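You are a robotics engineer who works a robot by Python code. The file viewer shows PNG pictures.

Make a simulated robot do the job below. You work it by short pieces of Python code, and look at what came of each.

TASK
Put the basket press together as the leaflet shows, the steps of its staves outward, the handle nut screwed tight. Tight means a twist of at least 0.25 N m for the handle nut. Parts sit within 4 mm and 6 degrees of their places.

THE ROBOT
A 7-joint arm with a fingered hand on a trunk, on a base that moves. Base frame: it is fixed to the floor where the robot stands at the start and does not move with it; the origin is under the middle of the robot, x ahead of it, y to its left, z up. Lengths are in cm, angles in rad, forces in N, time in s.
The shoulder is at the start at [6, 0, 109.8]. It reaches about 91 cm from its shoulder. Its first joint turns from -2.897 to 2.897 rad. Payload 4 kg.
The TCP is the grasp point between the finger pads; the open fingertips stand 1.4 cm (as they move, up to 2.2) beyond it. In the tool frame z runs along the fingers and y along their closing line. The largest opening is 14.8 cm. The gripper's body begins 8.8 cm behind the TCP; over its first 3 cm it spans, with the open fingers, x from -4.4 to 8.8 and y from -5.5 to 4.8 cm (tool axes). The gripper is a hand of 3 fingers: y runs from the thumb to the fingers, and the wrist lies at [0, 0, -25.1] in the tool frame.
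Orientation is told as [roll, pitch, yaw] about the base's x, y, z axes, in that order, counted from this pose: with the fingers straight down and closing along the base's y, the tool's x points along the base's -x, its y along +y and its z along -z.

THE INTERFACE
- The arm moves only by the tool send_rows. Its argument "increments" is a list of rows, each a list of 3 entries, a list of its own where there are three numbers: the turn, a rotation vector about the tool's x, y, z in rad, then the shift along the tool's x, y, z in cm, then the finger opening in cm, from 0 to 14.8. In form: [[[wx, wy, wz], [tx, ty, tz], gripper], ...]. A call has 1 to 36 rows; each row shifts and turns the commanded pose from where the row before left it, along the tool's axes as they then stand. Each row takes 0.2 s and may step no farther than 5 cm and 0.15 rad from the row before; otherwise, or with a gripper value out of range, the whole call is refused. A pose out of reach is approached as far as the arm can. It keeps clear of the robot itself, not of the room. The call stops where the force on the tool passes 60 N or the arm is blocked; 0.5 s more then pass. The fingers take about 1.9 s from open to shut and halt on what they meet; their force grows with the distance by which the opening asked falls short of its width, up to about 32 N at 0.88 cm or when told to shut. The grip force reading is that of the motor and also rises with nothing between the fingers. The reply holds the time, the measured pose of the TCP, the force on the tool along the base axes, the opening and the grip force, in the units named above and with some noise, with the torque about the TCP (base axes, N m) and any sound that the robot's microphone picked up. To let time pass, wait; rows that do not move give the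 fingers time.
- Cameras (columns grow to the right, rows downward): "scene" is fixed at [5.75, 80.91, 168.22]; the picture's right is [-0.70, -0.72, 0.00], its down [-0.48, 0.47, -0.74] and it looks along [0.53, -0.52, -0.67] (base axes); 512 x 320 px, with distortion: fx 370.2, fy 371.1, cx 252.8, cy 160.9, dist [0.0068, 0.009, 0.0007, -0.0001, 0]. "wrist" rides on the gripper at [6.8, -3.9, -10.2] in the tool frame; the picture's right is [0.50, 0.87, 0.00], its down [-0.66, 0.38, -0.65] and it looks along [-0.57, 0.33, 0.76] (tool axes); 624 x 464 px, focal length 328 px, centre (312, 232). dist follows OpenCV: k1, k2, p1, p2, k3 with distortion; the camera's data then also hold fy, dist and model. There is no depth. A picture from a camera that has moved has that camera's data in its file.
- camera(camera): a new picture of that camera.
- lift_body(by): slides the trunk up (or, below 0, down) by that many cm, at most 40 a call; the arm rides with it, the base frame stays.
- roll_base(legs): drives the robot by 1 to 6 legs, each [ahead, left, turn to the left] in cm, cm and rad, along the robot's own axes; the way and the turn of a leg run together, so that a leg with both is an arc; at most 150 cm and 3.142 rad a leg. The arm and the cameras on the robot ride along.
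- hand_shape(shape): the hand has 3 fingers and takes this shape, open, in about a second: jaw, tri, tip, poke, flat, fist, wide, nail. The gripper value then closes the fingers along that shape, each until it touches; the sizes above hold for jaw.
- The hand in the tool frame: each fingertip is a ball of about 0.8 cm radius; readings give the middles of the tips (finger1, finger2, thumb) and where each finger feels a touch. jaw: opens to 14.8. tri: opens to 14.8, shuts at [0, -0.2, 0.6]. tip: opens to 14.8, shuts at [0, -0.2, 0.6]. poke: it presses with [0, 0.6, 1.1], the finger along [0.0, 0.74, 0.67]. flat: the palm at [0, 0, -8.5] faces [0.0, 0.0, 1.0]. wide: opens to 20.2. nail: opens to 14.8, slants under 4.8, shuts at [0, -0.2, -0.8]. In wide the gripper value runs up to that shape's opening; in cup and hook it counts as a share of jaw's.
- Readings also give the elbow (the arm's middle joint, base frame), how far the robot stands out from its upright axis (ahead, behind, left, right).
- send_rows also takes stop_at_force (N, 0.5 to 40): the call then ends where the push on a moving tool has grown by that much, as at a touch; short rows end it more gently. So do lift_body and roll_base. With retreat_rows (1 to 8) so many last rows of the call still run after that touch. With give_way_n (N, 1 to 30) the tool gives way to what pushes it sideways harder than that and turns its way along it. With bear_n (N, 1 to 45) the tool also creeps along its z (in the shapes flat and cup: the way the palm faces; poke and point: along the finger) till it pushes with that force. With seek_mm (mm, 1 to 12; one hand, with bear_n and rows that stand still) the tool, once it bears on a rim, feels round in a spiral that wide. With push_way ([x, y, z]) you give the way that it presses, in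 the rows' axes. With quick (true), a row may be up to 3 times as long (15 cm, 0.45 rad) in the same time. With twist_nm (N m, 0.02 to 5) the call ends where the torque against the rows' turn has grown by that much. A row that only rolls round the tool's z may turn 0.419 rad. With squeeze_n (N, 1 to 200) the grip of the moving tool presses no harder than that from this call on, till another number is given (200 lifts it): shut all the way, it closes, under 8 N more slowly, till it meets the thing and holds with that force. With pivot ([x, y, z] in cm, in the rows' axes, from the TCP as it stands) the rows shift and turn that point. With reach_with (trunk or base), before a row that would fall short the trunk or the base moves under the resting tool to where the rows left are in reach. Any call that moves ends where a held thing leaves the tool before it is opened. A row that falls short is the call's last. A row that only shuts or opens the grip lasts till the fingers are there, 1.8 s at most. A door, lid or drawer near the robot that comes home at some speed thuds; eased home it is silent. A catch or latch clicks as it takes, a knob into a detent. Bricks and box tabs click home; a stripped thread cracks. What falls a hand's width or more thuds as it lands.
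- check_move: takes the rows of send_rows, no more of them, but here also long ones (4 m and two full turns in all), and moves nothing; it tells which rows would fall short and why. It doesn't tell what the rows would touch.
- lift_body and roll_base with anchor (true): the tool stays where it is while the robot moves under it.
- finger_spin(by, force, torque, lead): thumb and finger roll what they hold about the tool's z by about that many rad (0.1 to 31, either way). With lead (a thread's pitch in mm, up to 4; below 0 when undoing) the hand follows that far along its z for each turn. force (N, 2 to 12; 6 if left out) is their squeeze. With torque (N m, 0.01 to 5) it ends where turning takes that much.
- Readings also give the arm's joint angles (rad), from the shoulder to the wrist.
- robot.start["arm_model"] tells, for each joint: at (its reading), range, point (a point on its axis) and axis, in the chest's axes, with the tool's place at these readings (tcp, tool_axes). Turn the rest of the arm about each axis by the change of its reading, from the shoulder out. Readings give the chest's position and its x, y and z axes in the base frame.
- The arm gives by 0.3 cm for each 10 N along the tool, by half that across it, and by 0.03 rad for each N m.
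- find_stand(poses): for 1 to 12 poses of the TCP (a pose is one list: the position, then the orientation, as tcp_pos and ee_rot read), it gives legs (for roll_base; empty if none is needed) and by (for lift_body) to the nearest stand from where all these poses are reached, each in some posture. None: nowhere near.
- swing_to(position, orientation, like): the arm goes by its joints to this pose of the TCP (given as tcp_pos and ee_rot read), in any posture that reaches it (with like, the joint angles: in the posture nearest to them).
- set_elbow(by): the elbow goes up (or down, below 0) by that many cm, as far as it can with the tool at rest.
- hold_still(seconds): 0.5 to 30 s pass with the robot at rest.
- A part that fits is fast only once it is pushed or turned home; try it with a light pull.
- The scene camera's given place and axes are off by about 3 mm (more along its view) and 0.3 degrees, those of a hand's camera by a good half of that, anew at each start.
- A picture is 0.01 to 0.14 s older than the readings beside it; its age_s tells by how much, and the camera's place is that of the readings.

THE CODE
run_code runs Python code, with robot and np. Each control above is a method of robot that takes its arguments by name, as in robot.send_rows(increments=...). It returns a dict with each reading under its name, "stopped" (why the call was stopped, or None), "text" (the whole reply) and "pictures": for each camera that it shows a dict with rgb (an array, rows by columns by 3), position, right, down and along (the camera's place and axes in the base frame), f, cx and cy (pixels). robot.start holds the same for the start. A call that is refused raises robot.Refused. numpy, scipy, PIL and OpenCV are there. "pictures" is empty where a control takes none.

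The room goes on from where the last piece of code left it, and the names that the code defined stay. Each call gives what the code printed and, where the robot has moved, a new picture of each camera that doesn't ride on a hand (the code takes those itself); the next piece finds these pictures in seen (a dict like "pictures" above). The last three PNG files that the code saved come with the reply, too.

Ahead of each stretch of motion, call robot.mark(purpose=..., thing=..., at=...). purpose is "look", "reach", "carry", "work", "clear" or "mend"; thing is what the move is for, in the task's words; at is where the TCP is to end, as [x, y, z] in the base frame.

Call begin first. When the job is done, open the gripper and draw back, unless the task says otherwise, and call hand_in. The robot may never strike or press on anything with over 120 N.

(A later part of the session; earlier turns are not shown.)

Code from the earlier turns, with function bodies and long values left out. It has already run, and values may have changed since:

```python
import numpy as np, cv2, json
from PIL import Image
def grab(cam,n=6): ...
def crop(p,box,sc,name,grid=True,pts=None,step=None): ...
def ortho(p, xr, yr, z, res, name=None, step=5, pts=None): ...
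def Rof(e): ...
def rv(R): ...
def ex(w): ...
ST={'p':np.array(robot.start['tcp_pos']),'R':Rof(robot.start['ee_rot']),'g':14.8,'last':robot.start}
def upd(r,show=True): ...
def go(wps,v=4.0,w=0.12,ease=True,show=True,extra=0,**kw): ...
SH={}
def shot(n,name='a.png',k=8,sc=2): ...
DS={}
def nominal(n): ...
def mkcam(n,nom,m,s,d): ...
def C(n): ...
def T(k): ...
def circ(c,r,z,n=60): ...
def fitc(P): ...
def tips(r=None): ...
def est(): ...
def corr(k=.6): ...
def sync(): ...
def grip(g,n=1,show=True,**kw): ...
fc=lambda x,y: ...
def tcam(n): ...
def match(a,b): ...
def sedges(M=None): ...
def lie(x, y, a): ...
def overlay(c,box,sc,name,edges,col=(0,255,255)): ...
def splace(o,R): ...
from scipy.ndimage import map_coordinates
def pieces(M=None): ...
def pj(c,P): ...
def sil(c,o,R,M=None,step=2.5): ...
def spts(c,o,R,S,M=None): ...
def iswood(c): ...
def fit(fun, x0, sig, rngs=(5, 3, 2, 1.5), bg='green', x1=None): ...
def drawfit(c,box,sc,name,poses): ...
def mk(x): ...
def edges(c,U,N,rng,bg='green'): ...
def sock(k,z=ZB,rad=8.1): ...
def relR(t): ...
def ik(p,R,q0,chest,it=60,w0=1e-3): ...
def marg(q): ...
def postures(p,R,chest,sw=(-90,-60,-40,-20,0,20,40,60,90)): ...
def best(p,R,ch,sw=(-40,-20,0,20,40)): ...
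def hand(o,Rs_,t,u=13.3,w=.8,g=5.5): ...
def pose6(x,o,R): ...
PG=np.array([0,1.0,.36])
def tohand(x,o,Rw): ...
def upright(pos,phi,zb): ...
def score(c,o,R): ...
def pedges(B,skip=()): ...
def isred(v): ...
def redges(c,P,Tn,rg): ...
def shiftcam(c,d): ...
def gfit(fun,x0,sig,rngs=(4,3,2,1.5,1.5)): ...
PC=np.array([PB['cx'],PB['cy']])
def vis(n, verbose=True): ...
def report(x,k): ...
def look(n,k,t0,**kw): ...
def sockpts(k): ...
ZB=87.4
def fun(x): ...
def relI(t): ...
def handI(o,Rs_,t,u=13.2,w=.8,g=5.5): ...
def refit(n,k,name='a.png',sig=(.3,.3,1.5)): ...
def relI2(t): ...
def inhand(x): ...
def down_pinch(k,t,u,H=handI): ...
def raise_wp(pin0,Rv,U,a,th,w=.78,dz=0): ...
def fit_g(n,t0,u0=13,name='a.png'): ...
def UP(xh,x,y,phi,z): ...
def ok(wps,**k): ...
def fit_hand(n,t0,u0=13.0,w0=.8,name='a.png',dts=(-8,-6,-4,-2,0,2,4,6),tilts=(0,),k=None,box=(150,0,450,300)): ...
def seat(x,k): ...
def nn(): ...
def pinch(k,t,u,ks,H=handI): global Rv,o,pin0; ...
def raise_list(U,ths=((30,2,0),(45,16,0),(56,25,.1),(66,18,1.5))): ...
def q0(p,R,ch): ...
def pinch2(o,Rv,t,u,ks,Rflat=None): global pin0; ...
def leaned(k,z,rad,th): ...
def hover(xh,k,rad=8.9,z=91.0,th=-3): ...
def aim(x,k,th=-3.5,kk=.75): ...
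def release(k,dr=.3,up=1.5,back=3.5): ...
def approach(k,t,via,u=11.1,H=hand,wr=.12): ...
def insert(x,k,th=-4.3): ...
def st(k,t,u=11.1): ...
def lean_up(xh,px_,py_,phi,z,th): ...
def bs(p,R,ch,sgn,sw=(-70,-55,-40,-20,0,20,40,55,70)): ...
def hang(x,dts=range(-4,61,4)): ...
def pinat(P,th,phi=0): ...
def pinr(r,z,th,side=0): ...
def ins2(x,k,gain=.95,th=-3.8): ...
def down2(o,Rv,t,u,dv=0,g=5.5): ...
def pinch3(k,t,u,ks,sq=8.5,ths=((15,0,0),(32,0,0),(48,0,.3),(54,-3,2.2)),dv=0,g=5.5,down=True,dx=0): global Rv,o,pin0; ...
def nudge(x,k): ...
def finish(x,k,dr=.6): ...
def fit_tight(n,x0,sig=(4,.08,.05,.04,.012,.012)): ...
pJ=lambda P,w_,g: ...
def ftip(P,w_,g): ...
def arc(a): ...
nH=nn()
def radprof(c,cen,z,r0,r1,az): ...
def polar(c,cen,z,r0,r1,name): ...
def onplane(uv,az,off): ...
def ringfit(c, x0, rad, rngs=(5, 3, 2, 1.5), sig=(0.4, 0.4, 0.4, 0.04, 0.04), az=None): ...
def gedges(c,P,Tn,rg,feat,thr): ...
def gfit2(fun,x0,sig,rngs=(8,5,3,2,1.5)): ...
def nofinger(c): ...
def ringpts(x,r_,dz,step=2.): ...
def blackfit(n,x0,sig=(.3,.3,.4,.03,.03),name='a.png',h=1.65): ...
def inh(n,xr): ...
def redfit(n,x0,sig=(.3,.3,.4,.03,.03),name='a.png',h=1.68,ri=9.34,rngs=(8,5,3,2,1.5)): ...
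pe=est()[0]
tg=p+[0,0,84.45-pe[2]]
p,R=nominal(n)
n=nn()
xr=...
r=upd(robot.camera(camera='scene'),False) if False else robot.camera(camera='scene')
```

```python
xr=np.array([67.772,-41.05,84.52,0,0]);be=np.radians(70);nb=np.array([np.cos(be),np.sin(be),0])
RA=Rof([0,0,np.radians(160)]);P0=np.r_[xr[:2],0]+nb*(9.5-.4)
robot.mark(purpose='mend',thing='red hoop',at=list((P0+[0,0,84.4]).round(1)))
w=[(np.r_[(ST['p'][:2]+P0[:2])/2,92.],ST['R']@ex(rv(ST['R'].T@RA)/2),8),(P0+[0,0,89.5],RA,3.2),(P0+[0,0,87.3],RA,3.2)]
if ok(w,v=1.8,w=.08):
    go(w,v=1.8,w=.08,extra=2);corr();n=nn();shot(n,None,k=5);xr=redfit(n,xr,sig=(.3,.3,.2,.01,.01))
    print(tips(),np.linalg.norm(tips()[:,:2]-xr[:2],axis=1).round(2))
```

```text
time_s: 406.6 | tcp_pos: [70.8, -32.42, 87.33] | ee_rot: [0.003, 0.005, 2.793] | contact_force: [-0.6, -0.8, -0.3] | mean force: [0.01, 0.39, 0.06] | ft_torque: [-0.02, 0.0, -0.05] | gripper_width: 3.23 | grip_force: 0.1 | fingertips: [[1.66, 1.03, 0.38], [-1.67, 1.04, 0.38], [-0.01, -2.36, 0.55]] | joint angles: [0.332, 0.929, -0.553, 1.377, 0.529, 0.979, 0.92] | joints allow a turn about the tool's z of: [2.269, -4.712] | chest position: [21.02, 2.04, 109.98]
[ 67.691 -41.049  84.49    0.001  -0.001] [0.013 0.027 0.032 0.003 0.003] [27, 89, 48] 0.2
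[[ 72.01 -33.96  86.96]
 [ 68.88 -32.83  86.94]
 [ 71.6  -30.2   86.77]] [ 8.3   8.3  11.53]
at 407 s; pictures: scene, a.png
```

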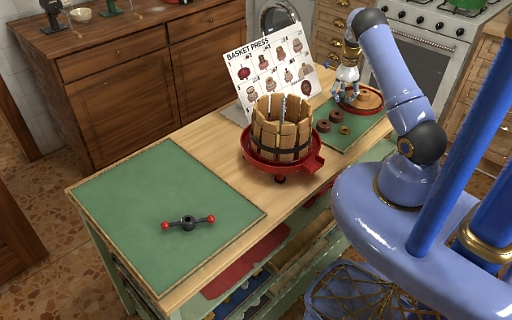

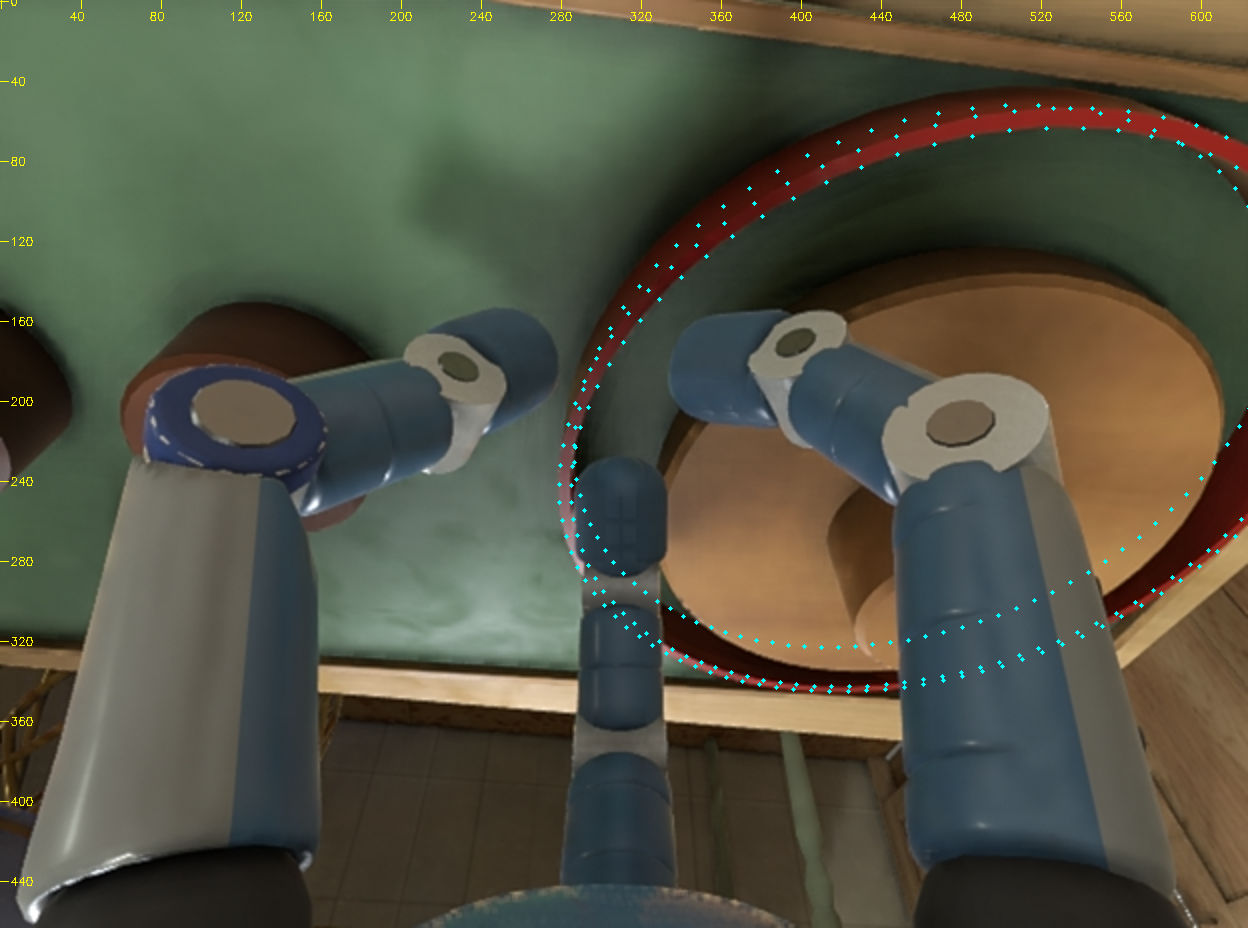

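```python
p=ST['p'].copy()
go([(np.r_[p[:2],85.3],None,None)],v=2,ease=False,show=False)
r=go([(np.r_[p[:2],83.9],None,None)],v=.45,stop_at_force=3,ease=False);sync();print(tips())
if tips()[:,2].max()<84.15:
    r=grip(0,3,squeeze_n=30);print(tips())
    PG[:]=np.array(r['fingertips']).T@[.25,.25,.5];pin=ST['p']+ST['R']@PG;tb=np.array([-nb[1],nb[0],0])
    def wall(P,deg,az=70):
        R=ex([0,0,np.radians(az-70)])@ex(tb*np.radians(deg))@RA;return (np.array(P)-R@PG,R,None)
    print('z axis',wall(pin,10)[1][:,2].round(2),nb.round(2))
    robot.mark(purpose='carry',thing='red hoop',at=[PC[0]+3,PC[1]+9,103.6])
    r=go([wall(pin+[0,0,.6],6),wall(pin+[0,0,2.2],10)],v=.6,w=.05,extra=2);n=nn();shot(n,None,k=3)
    xr=redfit(n,np.r_[xr[:2],85.5,-.1*tb[:2]],sig=(.4,.4,1,.15,.15),rngs=(20,14,10,6,4,2,1.5))
```

```text
time_s: 408.9 | tcp_pos: [70.88, -32.57, 84.36] | ee_rot: [0.002, 0.003, 2.793] | contact_force: [-1.2, 0.2, 0.6] | ft_torque: [0.05, 0.02, 0.01] | gripper_width: 3.07 | grip_force: 0.1 | fingertips: [[2.06, 1.23, 0.61], [-2.04, 1.24, 0.64], [-0.03, -2.44, 0.6]] | touch: [-, [-2.11, 0.79, 1.5], [-0.26, -2.63, 1.57]] | joint angles: [0.347, 0.981, -0.529, 1.374, 0.55, 0.929, 0.909] | joints allow a turn about the tool's z of: [2.269, -4.887] | chest position: [21.01, 2.04, 109.98] | stopped in row 4: the force on the tool changed by as much as was asked; the commanded pose now lies on the row's line, as far along as the tool got
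STOPPED stopped in row 4: the force on the tool changed by as much as was asked; the commanded pose now lies on the row's line, as far along as the tool got
[[ 72.4  -34.43  83.76]
 [ 68.54 -33.04  83.72]
 [ 71.69 -30.27  83.76]]
time_s: 410.0 | tcp_pos: [70.91, -32.43, 84.43] | ee_rot: [0.002, 0.005, 2.795] | contact_force: [0.3, 1.1, 1.2] | mean force: [0.31, 0.72, 1.61] | ft_torque: [0.03, -0.02, -0.01] | gripper_width: 0.1 | grip_force: 0.2 | fingertips: [[1.01, 0.57, 0.77], [-0.83, 0.57, 0.7], [-0.02, -0.97, 0.64]] | touch: [[1.19, -0.13, 0.71], [-0.85, -0.09, 0.68], [-0.1, -0.7, 1.2]] | joint angles: [0.346, 0.979, -0.529, 1.375, 0.55, 0.93, 0.909] | joints allow a turn about the tool's z of: [2.269, -4.887] | chest position: [21.0, 2.07, 109.99]
[[ 71.67 -33.31  83.67]
 [ 69.94 -32.69  83.73]
 [ 71.22 -31.51  83.79]]
z axis [-0.06 -0.16 -0.98] [0.34 0.94 0.  ]
time_s: 411.7 | tcp_pos: [71.0, -32.34, 86.54] | ee_rot: [0.173, -0.003, 2.791] | contact_force: [0.2, 0.2, -1.6] | mean force: [-0.29, -0.1, -1.26] | ft_torque: [0.08, -0.04, -0.03] | gripper_width: 0.3 | grip_force: 30.0 | fingertips: [[0.46, 0.48, 0.44], [-0.48, 0.45, 0.5], [0.02, -0.71, 0.38]] | touch: [-, -, [0.08, -0.29, 0.47]] | joint angles: [0.194, 0.953, -0.644, 1.428, 0.452, 0.88, 1.035] | joints allow a turn about the tool's z of: [2.269, -4.887] | chest position: [21.04, 2.04, 109.98]
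[ 67.815 -41.243  85.715   0.122  -0.045] [0.019 0.038 0.026 0.003 0.002] [38, 69, 58] 0.4
at 412 s; pictures: scene, a.png
```

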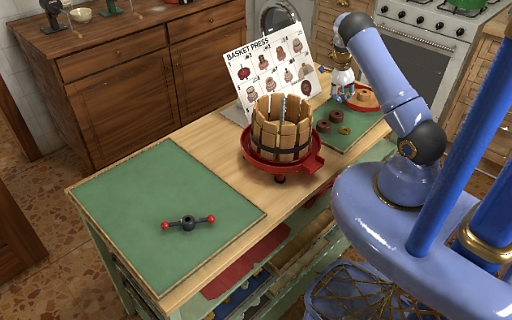

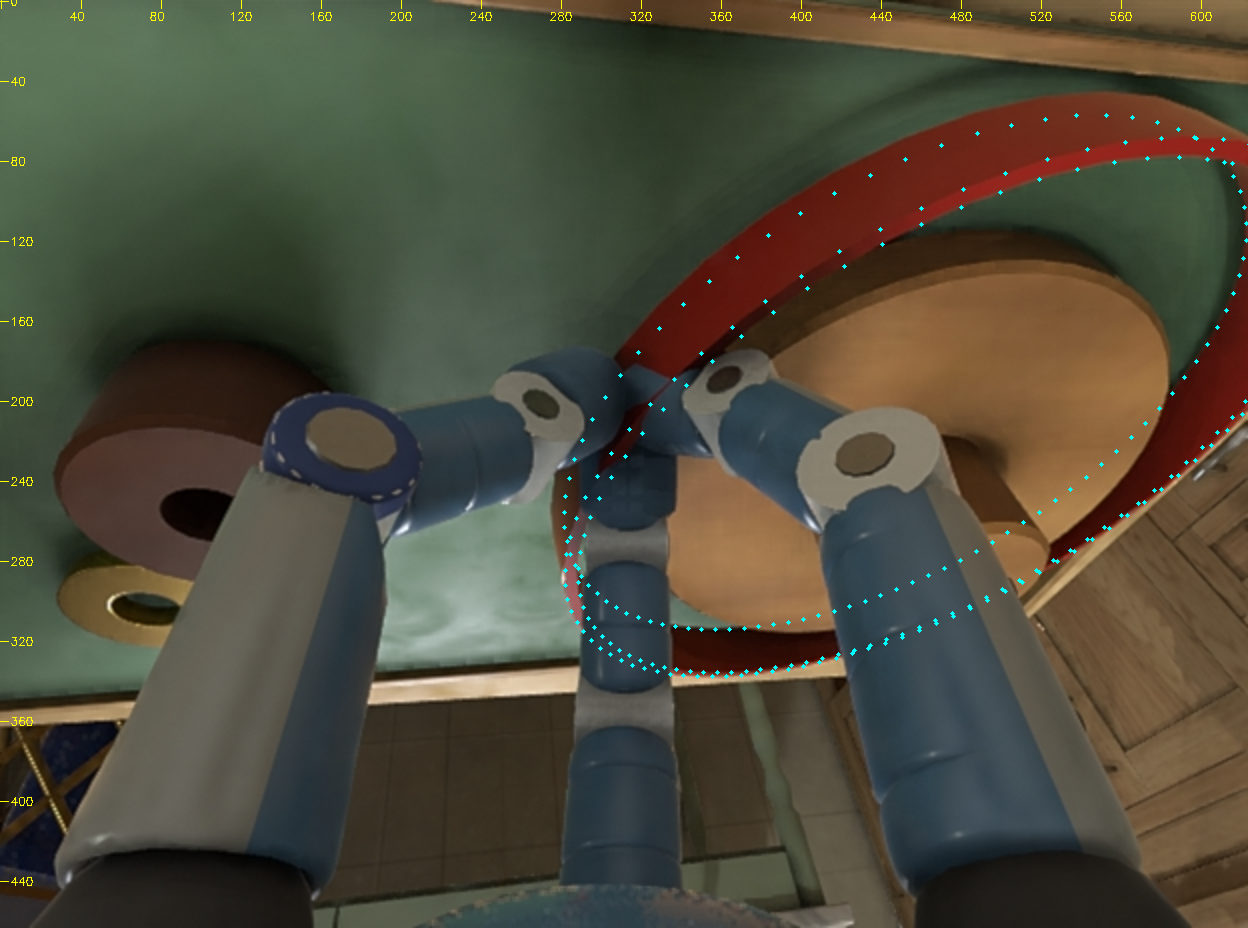

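```python
r=go([wall(pin+[0,0,3.8],21)],v=.6,w=.05,extra=3);n=nn();shot(n,None,k=3)
xr=redfit(n,np.r_[xr[:2],86.7,.16*nb[1],-.16*nb[0]],sig=(.4,.4,1,.15,.15),rngs=(20,14,10,6,4,2,1.5))
Rr=ex([xr[3],xr[4],0]);print('far bottom',xr[:3]+Rr@(-9.5*nb+[0,0,-1.68]));print(((tips()-xr[:3])@Rr)@np.c_[nb,tb,[0,0,1]])
```

```text
time_s: 413.4 | tcp_pos: [70.93, -32.06, 88.28] | ee_rot: [0.365, -0.007, 2.791] | contact_force: [0.0, 0.4, -1.6] | mean force: [0.06, 0.1, -1.49] | ft_torque: [0.12, -0.04, 0.02] | gripper_width: 0.36 | grip_force: 29.4 | fingertips: [[0.46, 0.48, 0.44], [-0.42, 0.44, 0.51], [-0.03, -0.61, 0.44]] | touch: [-, -, [0.11, -0.2, 0.56]] | joint angles: [0.021, 0.974, -0.775, 1.478, 0.353, 0.824, 1.178] | joints allow a turn about the tool's z of: [2.269, -5.061] | chest position: [21.03, 2.04, 109.98]
[ 67.572 -41.609  87.079   0.12    0.029] [0.066 0.093 0.056 0.008 0.006] [25, 33, 22] 0.63
far bottom [ 64.26086786 -50.27649416  84.43588111]
[[ 9.5605246  -0.31319653  0.00095291]
 [ 9.56937513  0.55927867 -0.14014527]
 [10.5375788   0.14552119 -0.52444516]]
at 413 s; pictures: scene, a.png
```

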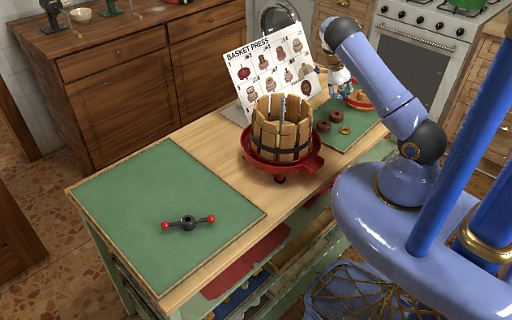

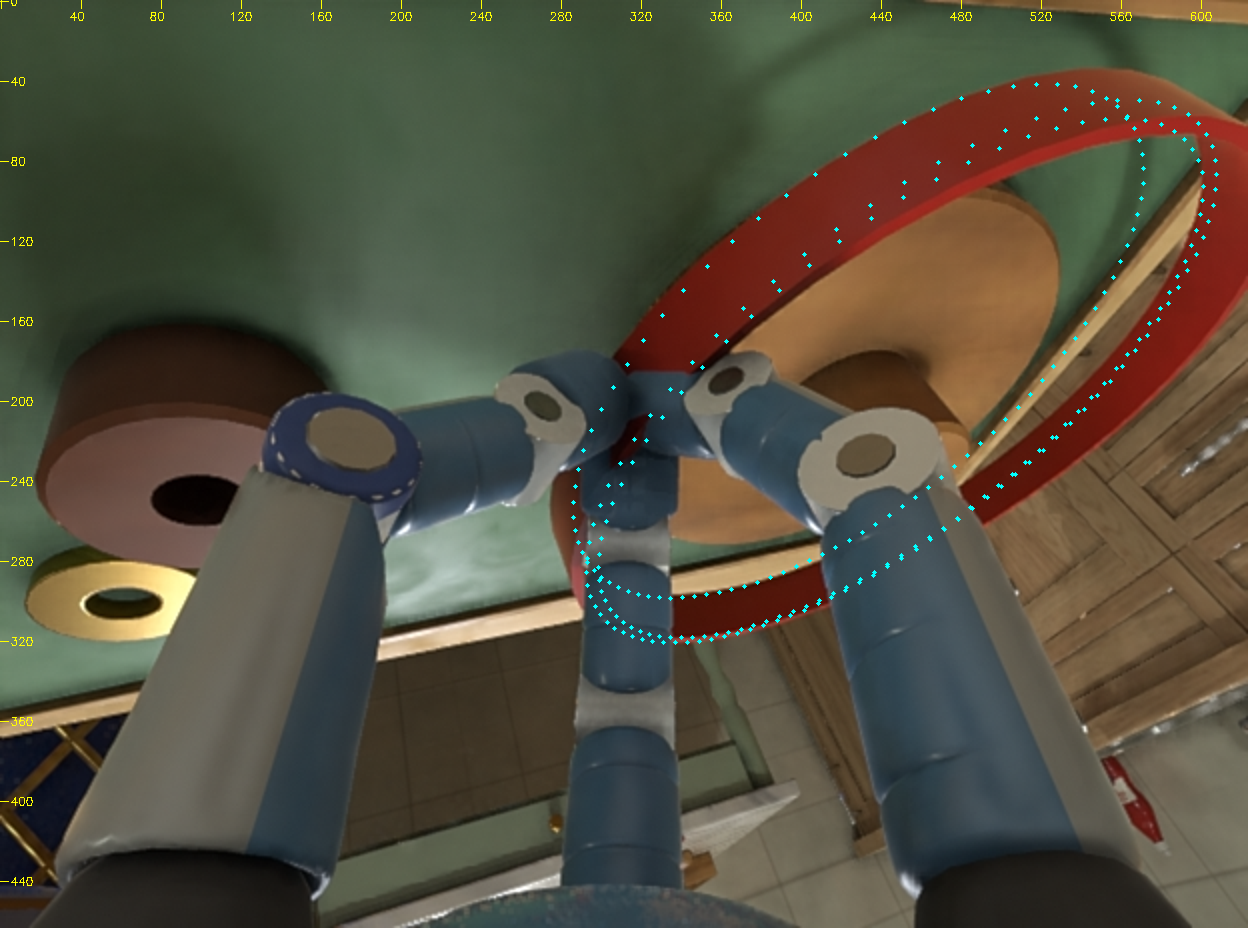

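```python
from scipy.optimize import minimize
RR_=dict(ri=9.34,ro=9.66,h=1.68)
def ringmask(c,x,sc=1):
    m=np.zeros((464*sc,624*sc),np.uint8);ri,ro,h=RR_['ri'],RR_['ro'],RR_['h']
    Q=[((pj(c,ringpts(x,r_,dz,5)[0])+.5)*sc-.5)*8 for r_,dz in ((ri,0),(ro,0),(ro,-h),(ri,-h))];Q=np.clip(np.array(Q),-4e4,4e4).astype(np.int32);N=Q.shape[1]
    for i in range(N): cv2.fillConvexPoly(m,cv2.convexHull(np.r_[Q[:,i],Q[:,(i+1)%N]]),1,8,3)
    return m
def redness(c):
    im=c['rgb'].astype(float);return (im[...,0]-im[...,1])/(im[...,0]+im[...,1]+10)
def ringsil(n,x0,sig=(.4,.4,.6,.08,.08),excl=None,name='a.png',rngs=(16,10,6,4,2,1.5),thr=.12):
    c=C(n);F=redness(c);F[nofinger(c)]=np.nan
    if excl is not None: F[excl]=np.nan
    x=np.array(x0,float);ri,ro,h=RR_['ri'],RR_['ro'],RR_['h'];cs=((ri,0),(ro,0),(ro,-h),(ri,-h))
    for rg in rngs:
        m=ringmask(c,x,3);sel=[]
        for r_,dz in cs:
            P,Tn=ringpts(x,r_,dz);U=pj(c,P);d=pj(c,P+.05*Tn)-U;N=np.c_[d[:,1],-d[:,0]];N/=np.linalg.norm(N,axis=1)[:,None]+1e-9
            g=lambda V:map_coordinates(m,[(V[:,1]+.5)*3-.5,(V[:,0]+.5)*3-.5],order=0,cval=9).astype(int)
            a_,b_=g(U-1.0*N),g(U+1.0*N);sel+=[(r_,dz,(a_==1)&(b_==0),thr),(r_,dz,(a_==0)&(b_==1),-thr)]
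        sel=[s for s in sel if s[2].sum()]
        f=lambda y:[(c,ringpts(y,r_,dz)[0][k],ringpts(y,r_,dz)[1][k],F,th) for r_,dz,k,th in sel]
        x,sd,k,md=gfit2(f,x,sig,(rg,))
    print(x.round(3),sd.round(3),sum(k),round(md,2))
    if name: crop(c,(0,0,624,464),2,name,step=40,pts=np.concatenate([pj(c,q[1][::2]) for q in f(x)]))
    return x
HANDX=np.zeros((464,624),np.uint8);cv2.fillPoly(HANDX,[np.array([(0,464),(0,160),(240,160),(300,170),(345,185),(385,172),(400,195),(470,200),(480,240),(580,440),(580,464)])],1);HANDX=HANDX>0
n0=n;x0=np.r_[67.7,-41.1,87.6,.05*nb[1],-.05*nb[0]]
xa=ringsil(n0,x0,excl=HANDX,name=None)
n=nn();shot(n,None,k=3);xr=ringsil(n,xa,excl=HANDX)
Rr=ex([xr[3],xr[4],0]);print('far bottom',xr[:3]+Rr@(-9.5*nb+[0,0,-1.68]));print(((tips()-xr[:3])@Rr)@np.c_[nb,tb,[0,0,1]])
```

```text
[ 67.96  -40.833  88.095   0.067  -0.04 ] [0.024 0.099 0.07  0.003 0.003] 150 0.16
[ 67.961 -40.831  88.096   0.067  -0.04 ] [0.024 0.099 0.07  0.003 0.003] 150 0.16
far bottom [ 64.7928703  -49.62194699  85.69709077]
[[ 8.61723281 -0.24125815 -0.71852672]
 [ 8.63181668  0.63983049 -0.7868651 ]
 [ 9.60903613  0.25485849 -1.17819449]]
at 413 s; pictures: a.png
```

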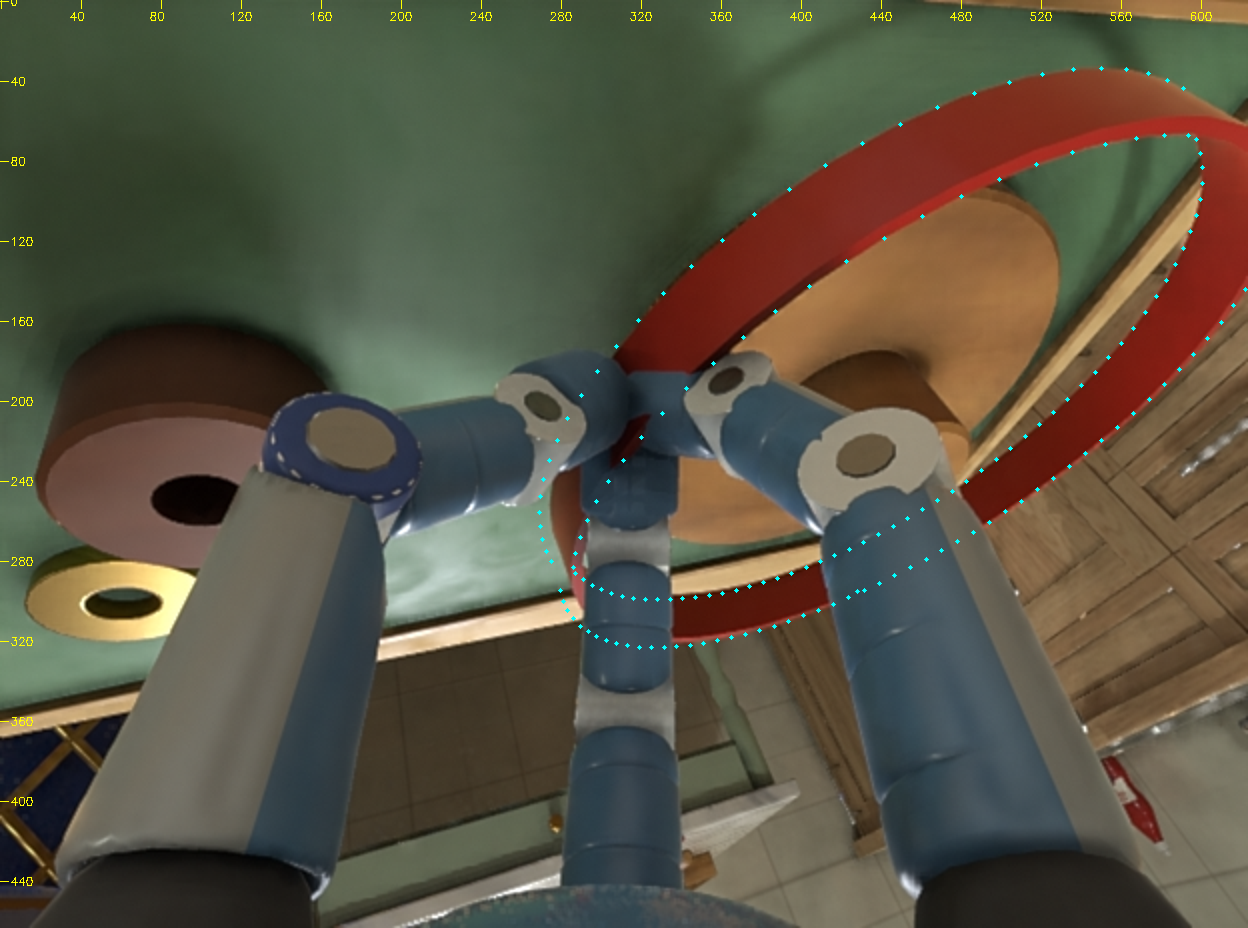

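```python
HANDX=np.zeros((464,624),np.uint8)
for poly in ([(55,464),(128,225),(140,192),(245,186),(295,170),(318,183),(345,184),(385,172),(392,192),(430,202),(470,205),(478,240),(580,440),(580,464),(440,464),(408,270),(378,238),(340,232),(338,464),(287,464),(291,300),(288,236),(255,255),(197,272),(190,464)],):
    cv2.fillPoly(HANDX,[np.array(poly)],1)
HANDX=HANDX>0
xr=ringsil(n,np.r_[67.8,-41.2,87.8,xr[3:]],excl=HANDX)
Rr=ex([xr[3],xr[4],0]);print('far bottom',xr[:3]+Rr@(-9.5*nb+[0,0,-1.68]));print(((tips()-xr[:3])@Rr)@np.c_[nb,tb,[0,0,1]])
```

```text
[ 67.901 -41.153  87.9     0.06   -0.037] [0.017 0.038 0.025 0.002 0.002] 208 0.34
far bottom [ 64.72624859 -49.95915995  85.56614884]
[[ 8.95803869 -0.18998696 -0.48447183]
 [ 8.97312252  0.69105523 -0.55329872]
 [ 9.95303103  0.30579762 -0.93755891]]
at 413 s; pictures: a.png
```

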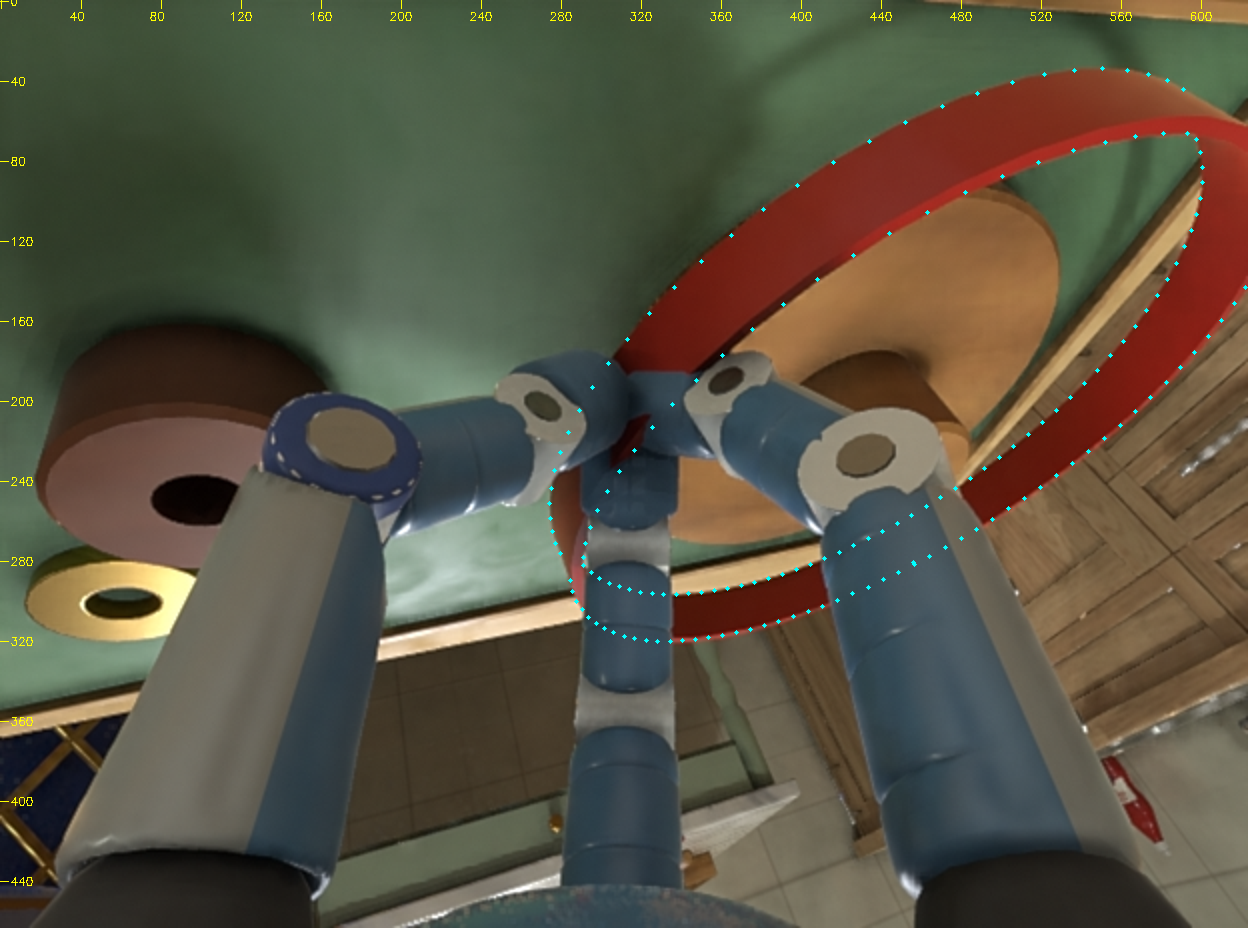

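```python
def ring_in_tool(n,xr):
    p,R=nominal(n);d=DS.get(n,np.zeros(6));p=p+d[:3];R=ex(d[3:])@R
    return R.T@(xr[:3]-p),R.T@ex([xr[3],xr[4],0])[:,2]
def ringpose(rt,cen,az,tilt):
    # hand pose that puts the ring's top centre at cen, pinch at azimuth az, far side low by tilt (deg)
    ct,nt=rt;e1=np.array([0,0,.45])-ct;e1-=nt*(e1@nt);e1/=np.linalg.norm(e1);A=np.c_[e1,np.cross(nt,e1),nt]
    B=ex([0,0,np.radians(az)])@ex([0,-np.radians(tilt),0]);R=B@A.T;return (np.array(cen)-R@ct,R,None)
rt=ring_in_tool(n,xr);q=ringpose(rt,xr[:3],71,4);print(q[0],ST['p'],np.degrees(rv(q[1].T@ST['R'])))
RC=np.array([67.88,7.47]);AZ=89.1;nA=np.array([np.cos(np.radians(AZ)),np.sin(np.radians(AZ))])
w=[(ST['p']+[0,0,5],None,None),ringpose(rt,[67.8,-33,102],76,4),ringpose(rt,[67.8,-15,109],84,4),ringpose(rt,[67.85,1,109],AZ,4),ringpose(rt,np.r_[RC-.6*nA,106.8],AZ,4.5),ringpose(rt,np.r_[RC-.5*nA,105.1],AZ,4.5)]
if ok(w,v=3):
    r=go(w,v=3,extra=2);n=nn();shot(n,None,k=4);p,R=nominal(n);nz=R@rt[1]
    xr=ringsil(n,np.r_[p+R@rt[0],-nz[1],nz[0]],excl=HANDX,sig=(.2,.2,.3,.04,.04),rngs=(8,5,3,2,1.5))
```

```text
[ 71.03276978 -32.09901472  88.18178553] [ 70.97096493 -32.23982433  88.11504279] [-0.14548385  1.31551388  0.01672187]
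time_s: 418.3 | tcp_pos: [68.09, 16.7, 105.53] | ee_rot: [0.355, -0.029, 3.099] | contact_force: [-0.7, -0.1, -1.0] | mean force: [0.05, 0.27, -1.95] | ft_torque: [0.14, -0.02, 0.0] | gripper_width: 0.37 | grip_force: 30.2 | fingertips: [[0.46, 0.48, 0.44], [-0.39, 0.39, 0.51], [-0.04, -0.63, 0.3]] | touch: [-, -, [0.04, -0.19, 0.51]] | joint angles: [-1.127, 0.567, -0.885, 1.58, 0.106, 1.333, 1.869] | joints allow a turn about the tool's z of: [1.92, -5.236] | chest position: [21.01, 2.05, 110.0]
[ 67.859   7.166 105.023   0.088  -0.022] [0.021 0.05  0.031 0.002 0.002] 173 0.21
at 418 s; pictures: scene, a.png
```

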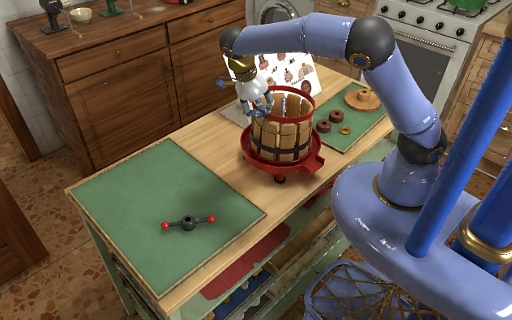

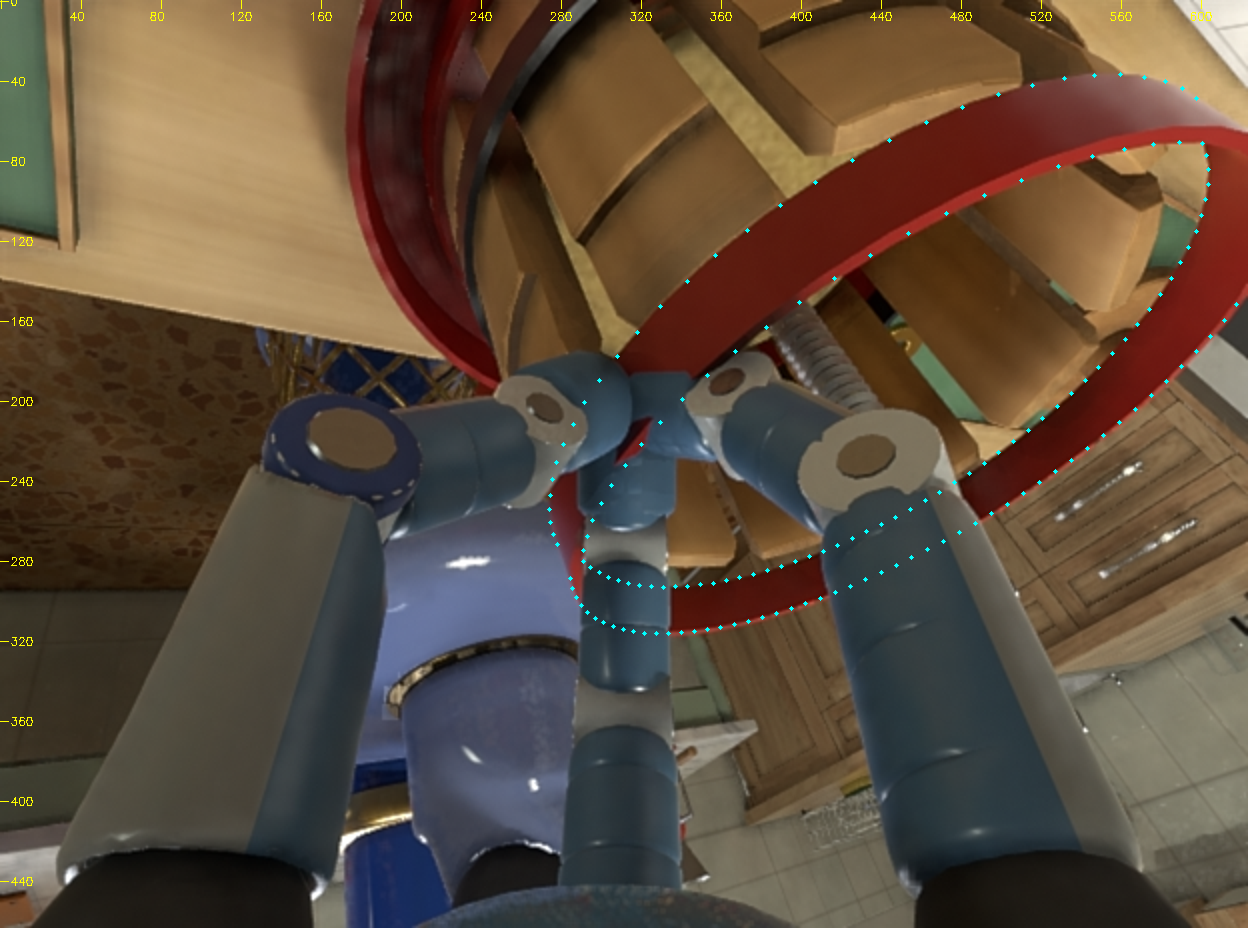

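```python
def toppts():
    P=[]
    for k in range(10):
        o_,R_=sock(k,102.4,0)
        for v in np.linspace(-1.8,1.8,7): P.append(o_+R_@[0,v,np.sqrt(9.22**2-v*v)])
        for v in (-1.8,0,1.8): P.append(o_+R_@[0,v,8.42])
    return np.array(P)
c=C(n);pp=np.r_[pj(c,toppts()),pj(c,circ(PC,10.12,94.1,90))]
crop(c,(340,0,624,300),4,'a.png',pts=pp);crop(c,(160,0,400,220),5,'b.png',pts=np.r_[pp,pj(c,circ(PC,13.05,89.9,120))])
sv=(ST['p'].copy(),ST['R'].copy());vis(n);ST['p'],ST['R']=sv;print(DS[n].round(3));DSn=DS.pop(n)
```

```text
cam shift [ 0.05  0.01 -0.04] [0.08 0.05 0.09] 60 0.24
[ 0.051  0.009 -0.047  0.    -0.     0.   ]
at 418 s; pictures: a.png, b.png
```

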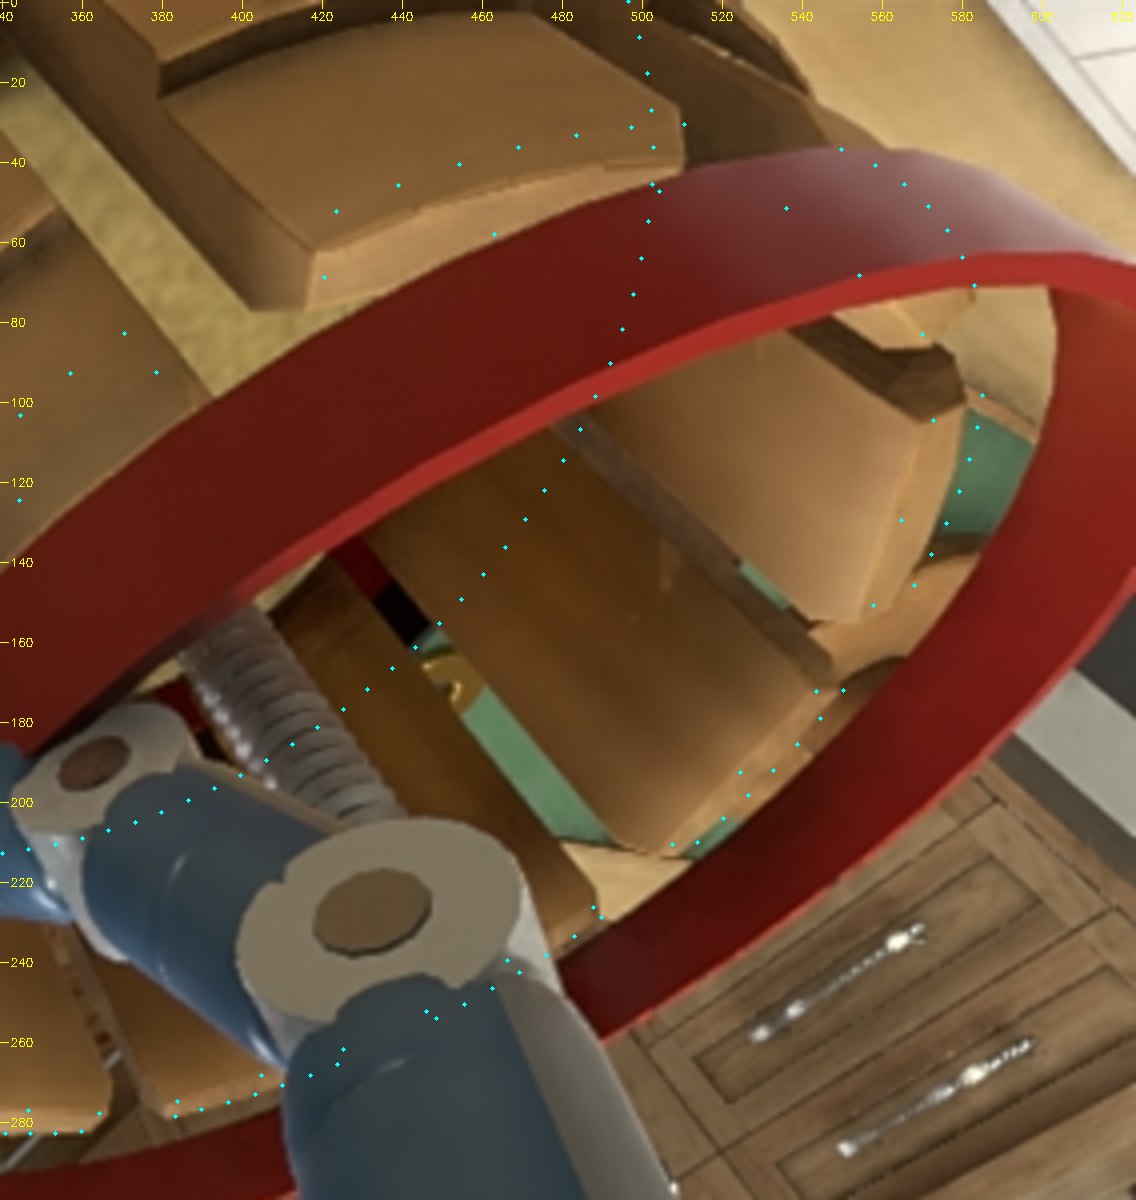

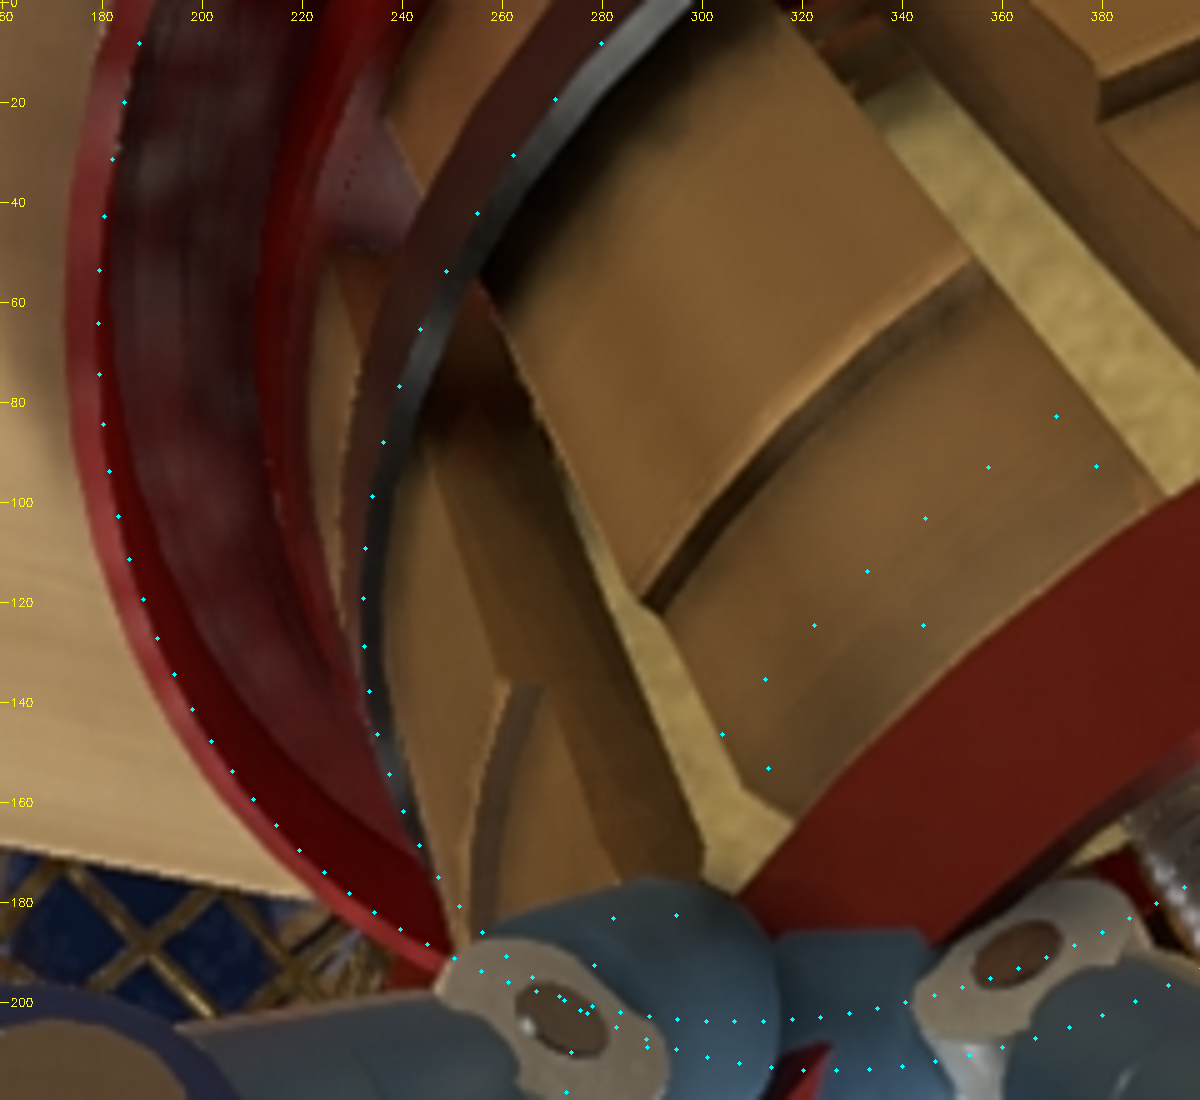

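```python
def arcpts(ks,r_,z,hw=2.17,n_=9):
    return np.array([sock(k,z,0)[0]+sock(k)[1]@[0,v,np.sqrt(r_**2-v*v)] for k in ks for v in np.linspace(-hw,hw,n_)])
ks=(0,1,2,3)
pp=np.concatenate([pj(c,arcpts(ks,9.67,99.2)),pj(c,arcpts(ks,9.24,99.2)),pj(c,arcpts(ks,8.85,102.4,1.8))])
im=dict(c);im['rgb']=np.clip((c['rgb']/255.)**.7*255,0,255).astype(np.uint8)
crop(im,(240,0,540,200),4.5,'a.png',pts=pp)
ce=C('W%d'%(int(nH[1:])-3));print(c['position'])
```

```text
[ 75.49442231  23.55372952 113.39059586]
at 418 s; pictures: a.png
```

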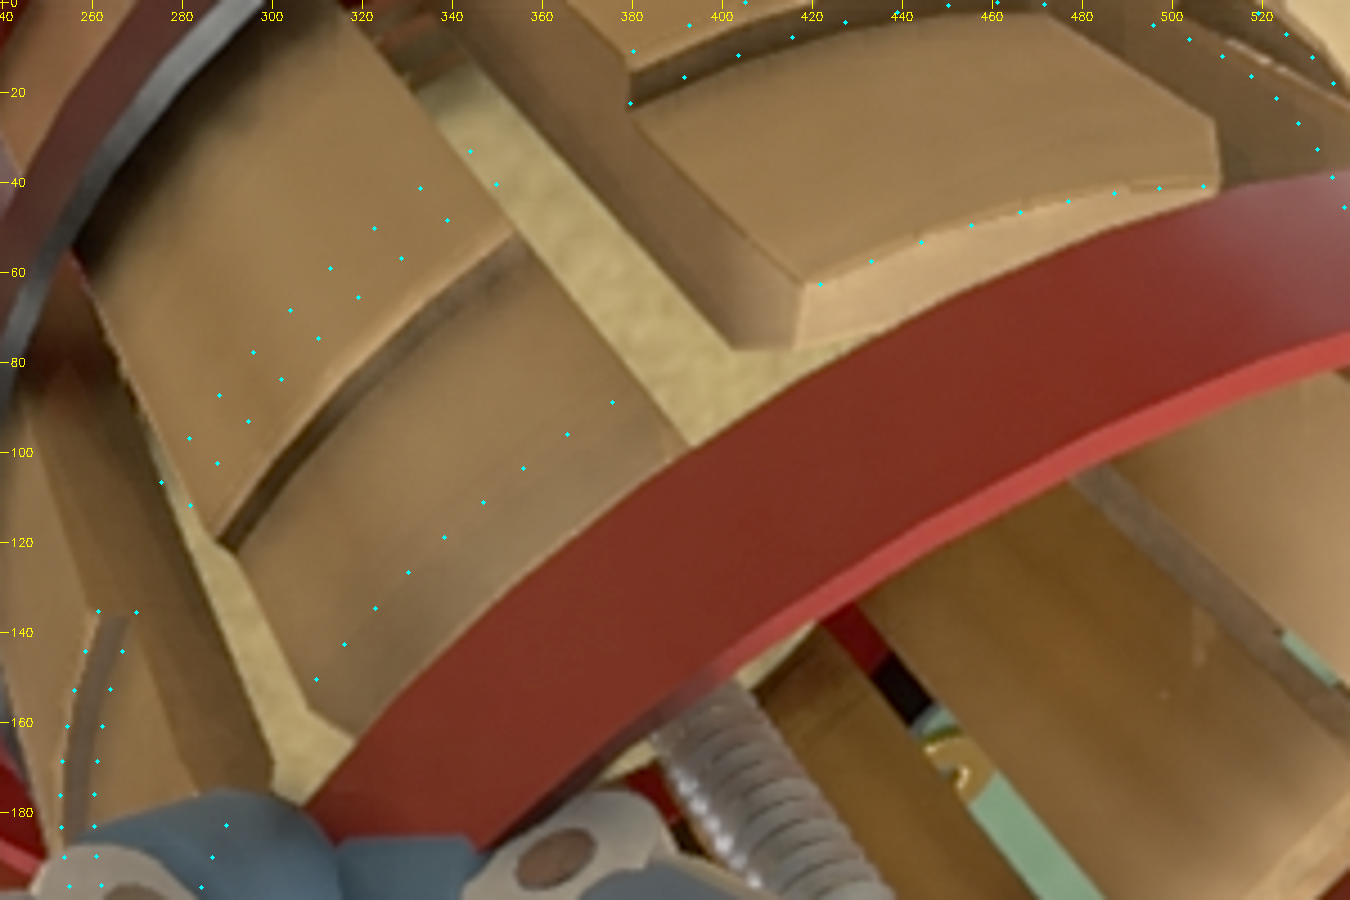

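```python
nm=[k for k in SH if k.startswith('W') and 'tcp' in SH[k] and abs(SH[k]['tcp'][2][2]-112.14)<.05 and SH[k]['tcp'][2][1]>5];print(nm)
ortho(C(nm[0]),(56,80),(-4.5,19.5),102.4,45,'a.png',step=2,pts=np.r_[circ(PC,9.24,0,120),circ(PC,8.06,0,60)])
S=grab('scene',10);crop(S,(230,80,330,180),10,'b.png')
for th,up in ((5.5,0),(7,0),(0,1.6)):
    o_,R_=leaned(2,ZB+up,8.1,th);drawfit(c,(200,0,440,220),3,'t%g.png'%th,[(o_,R_)])
Image.fromarray(np.concatenate([np.array(Image.open('t%g.png'%t)) for t in (5.5,0)],1)).save('c.png')
```

```text
['W90']
at 418 s; pictures: t7.png, t0.png, c.png
```

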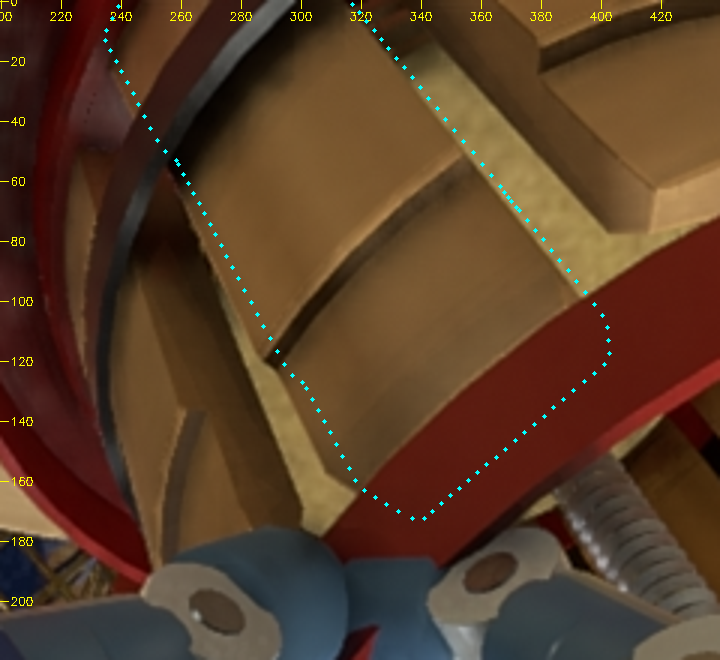

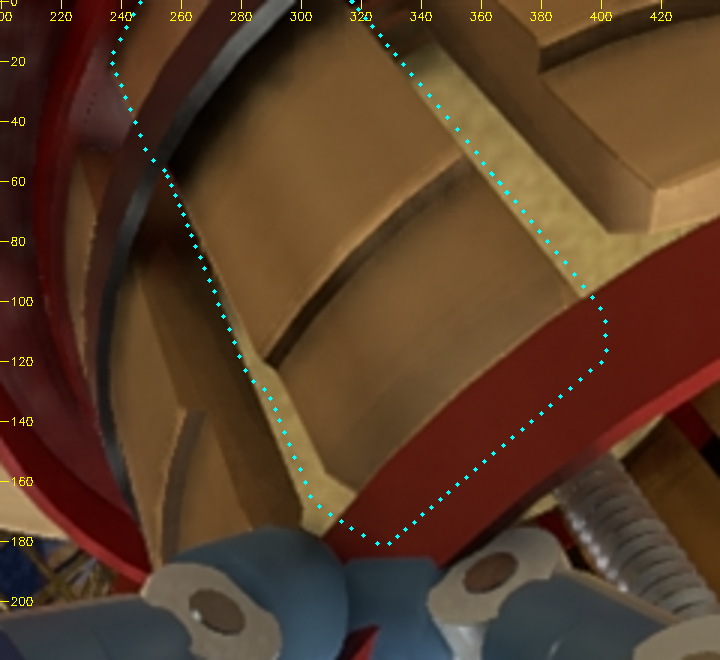

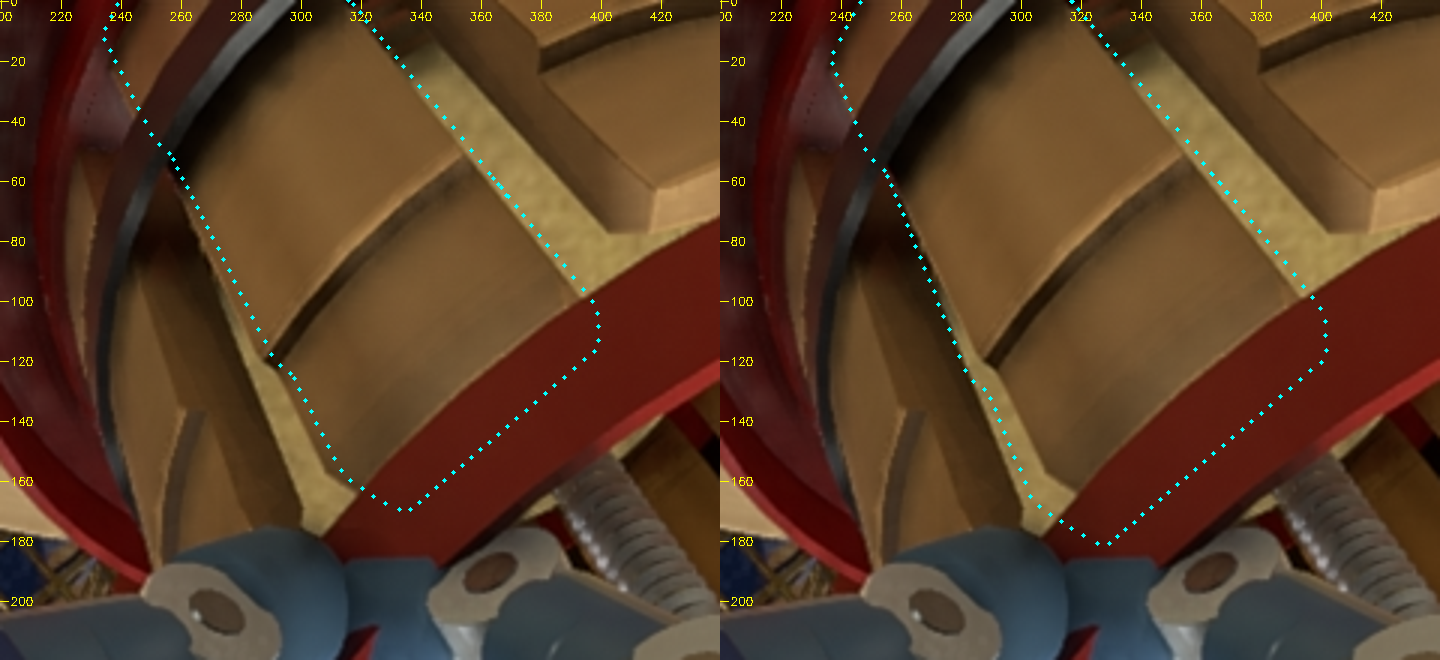

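```python
ortho(C(nm[0]),(56,80),(-4.5,19.5),102.4,45,'a.png',step=2,pts=np.r_[circ(PC,9.24,0,120),circ(PC,8.06,0,60)])
crop(S,(230,80,330,180),10,'b.png')
```

```text
at 418 s; pictures: a.png, b.png
```

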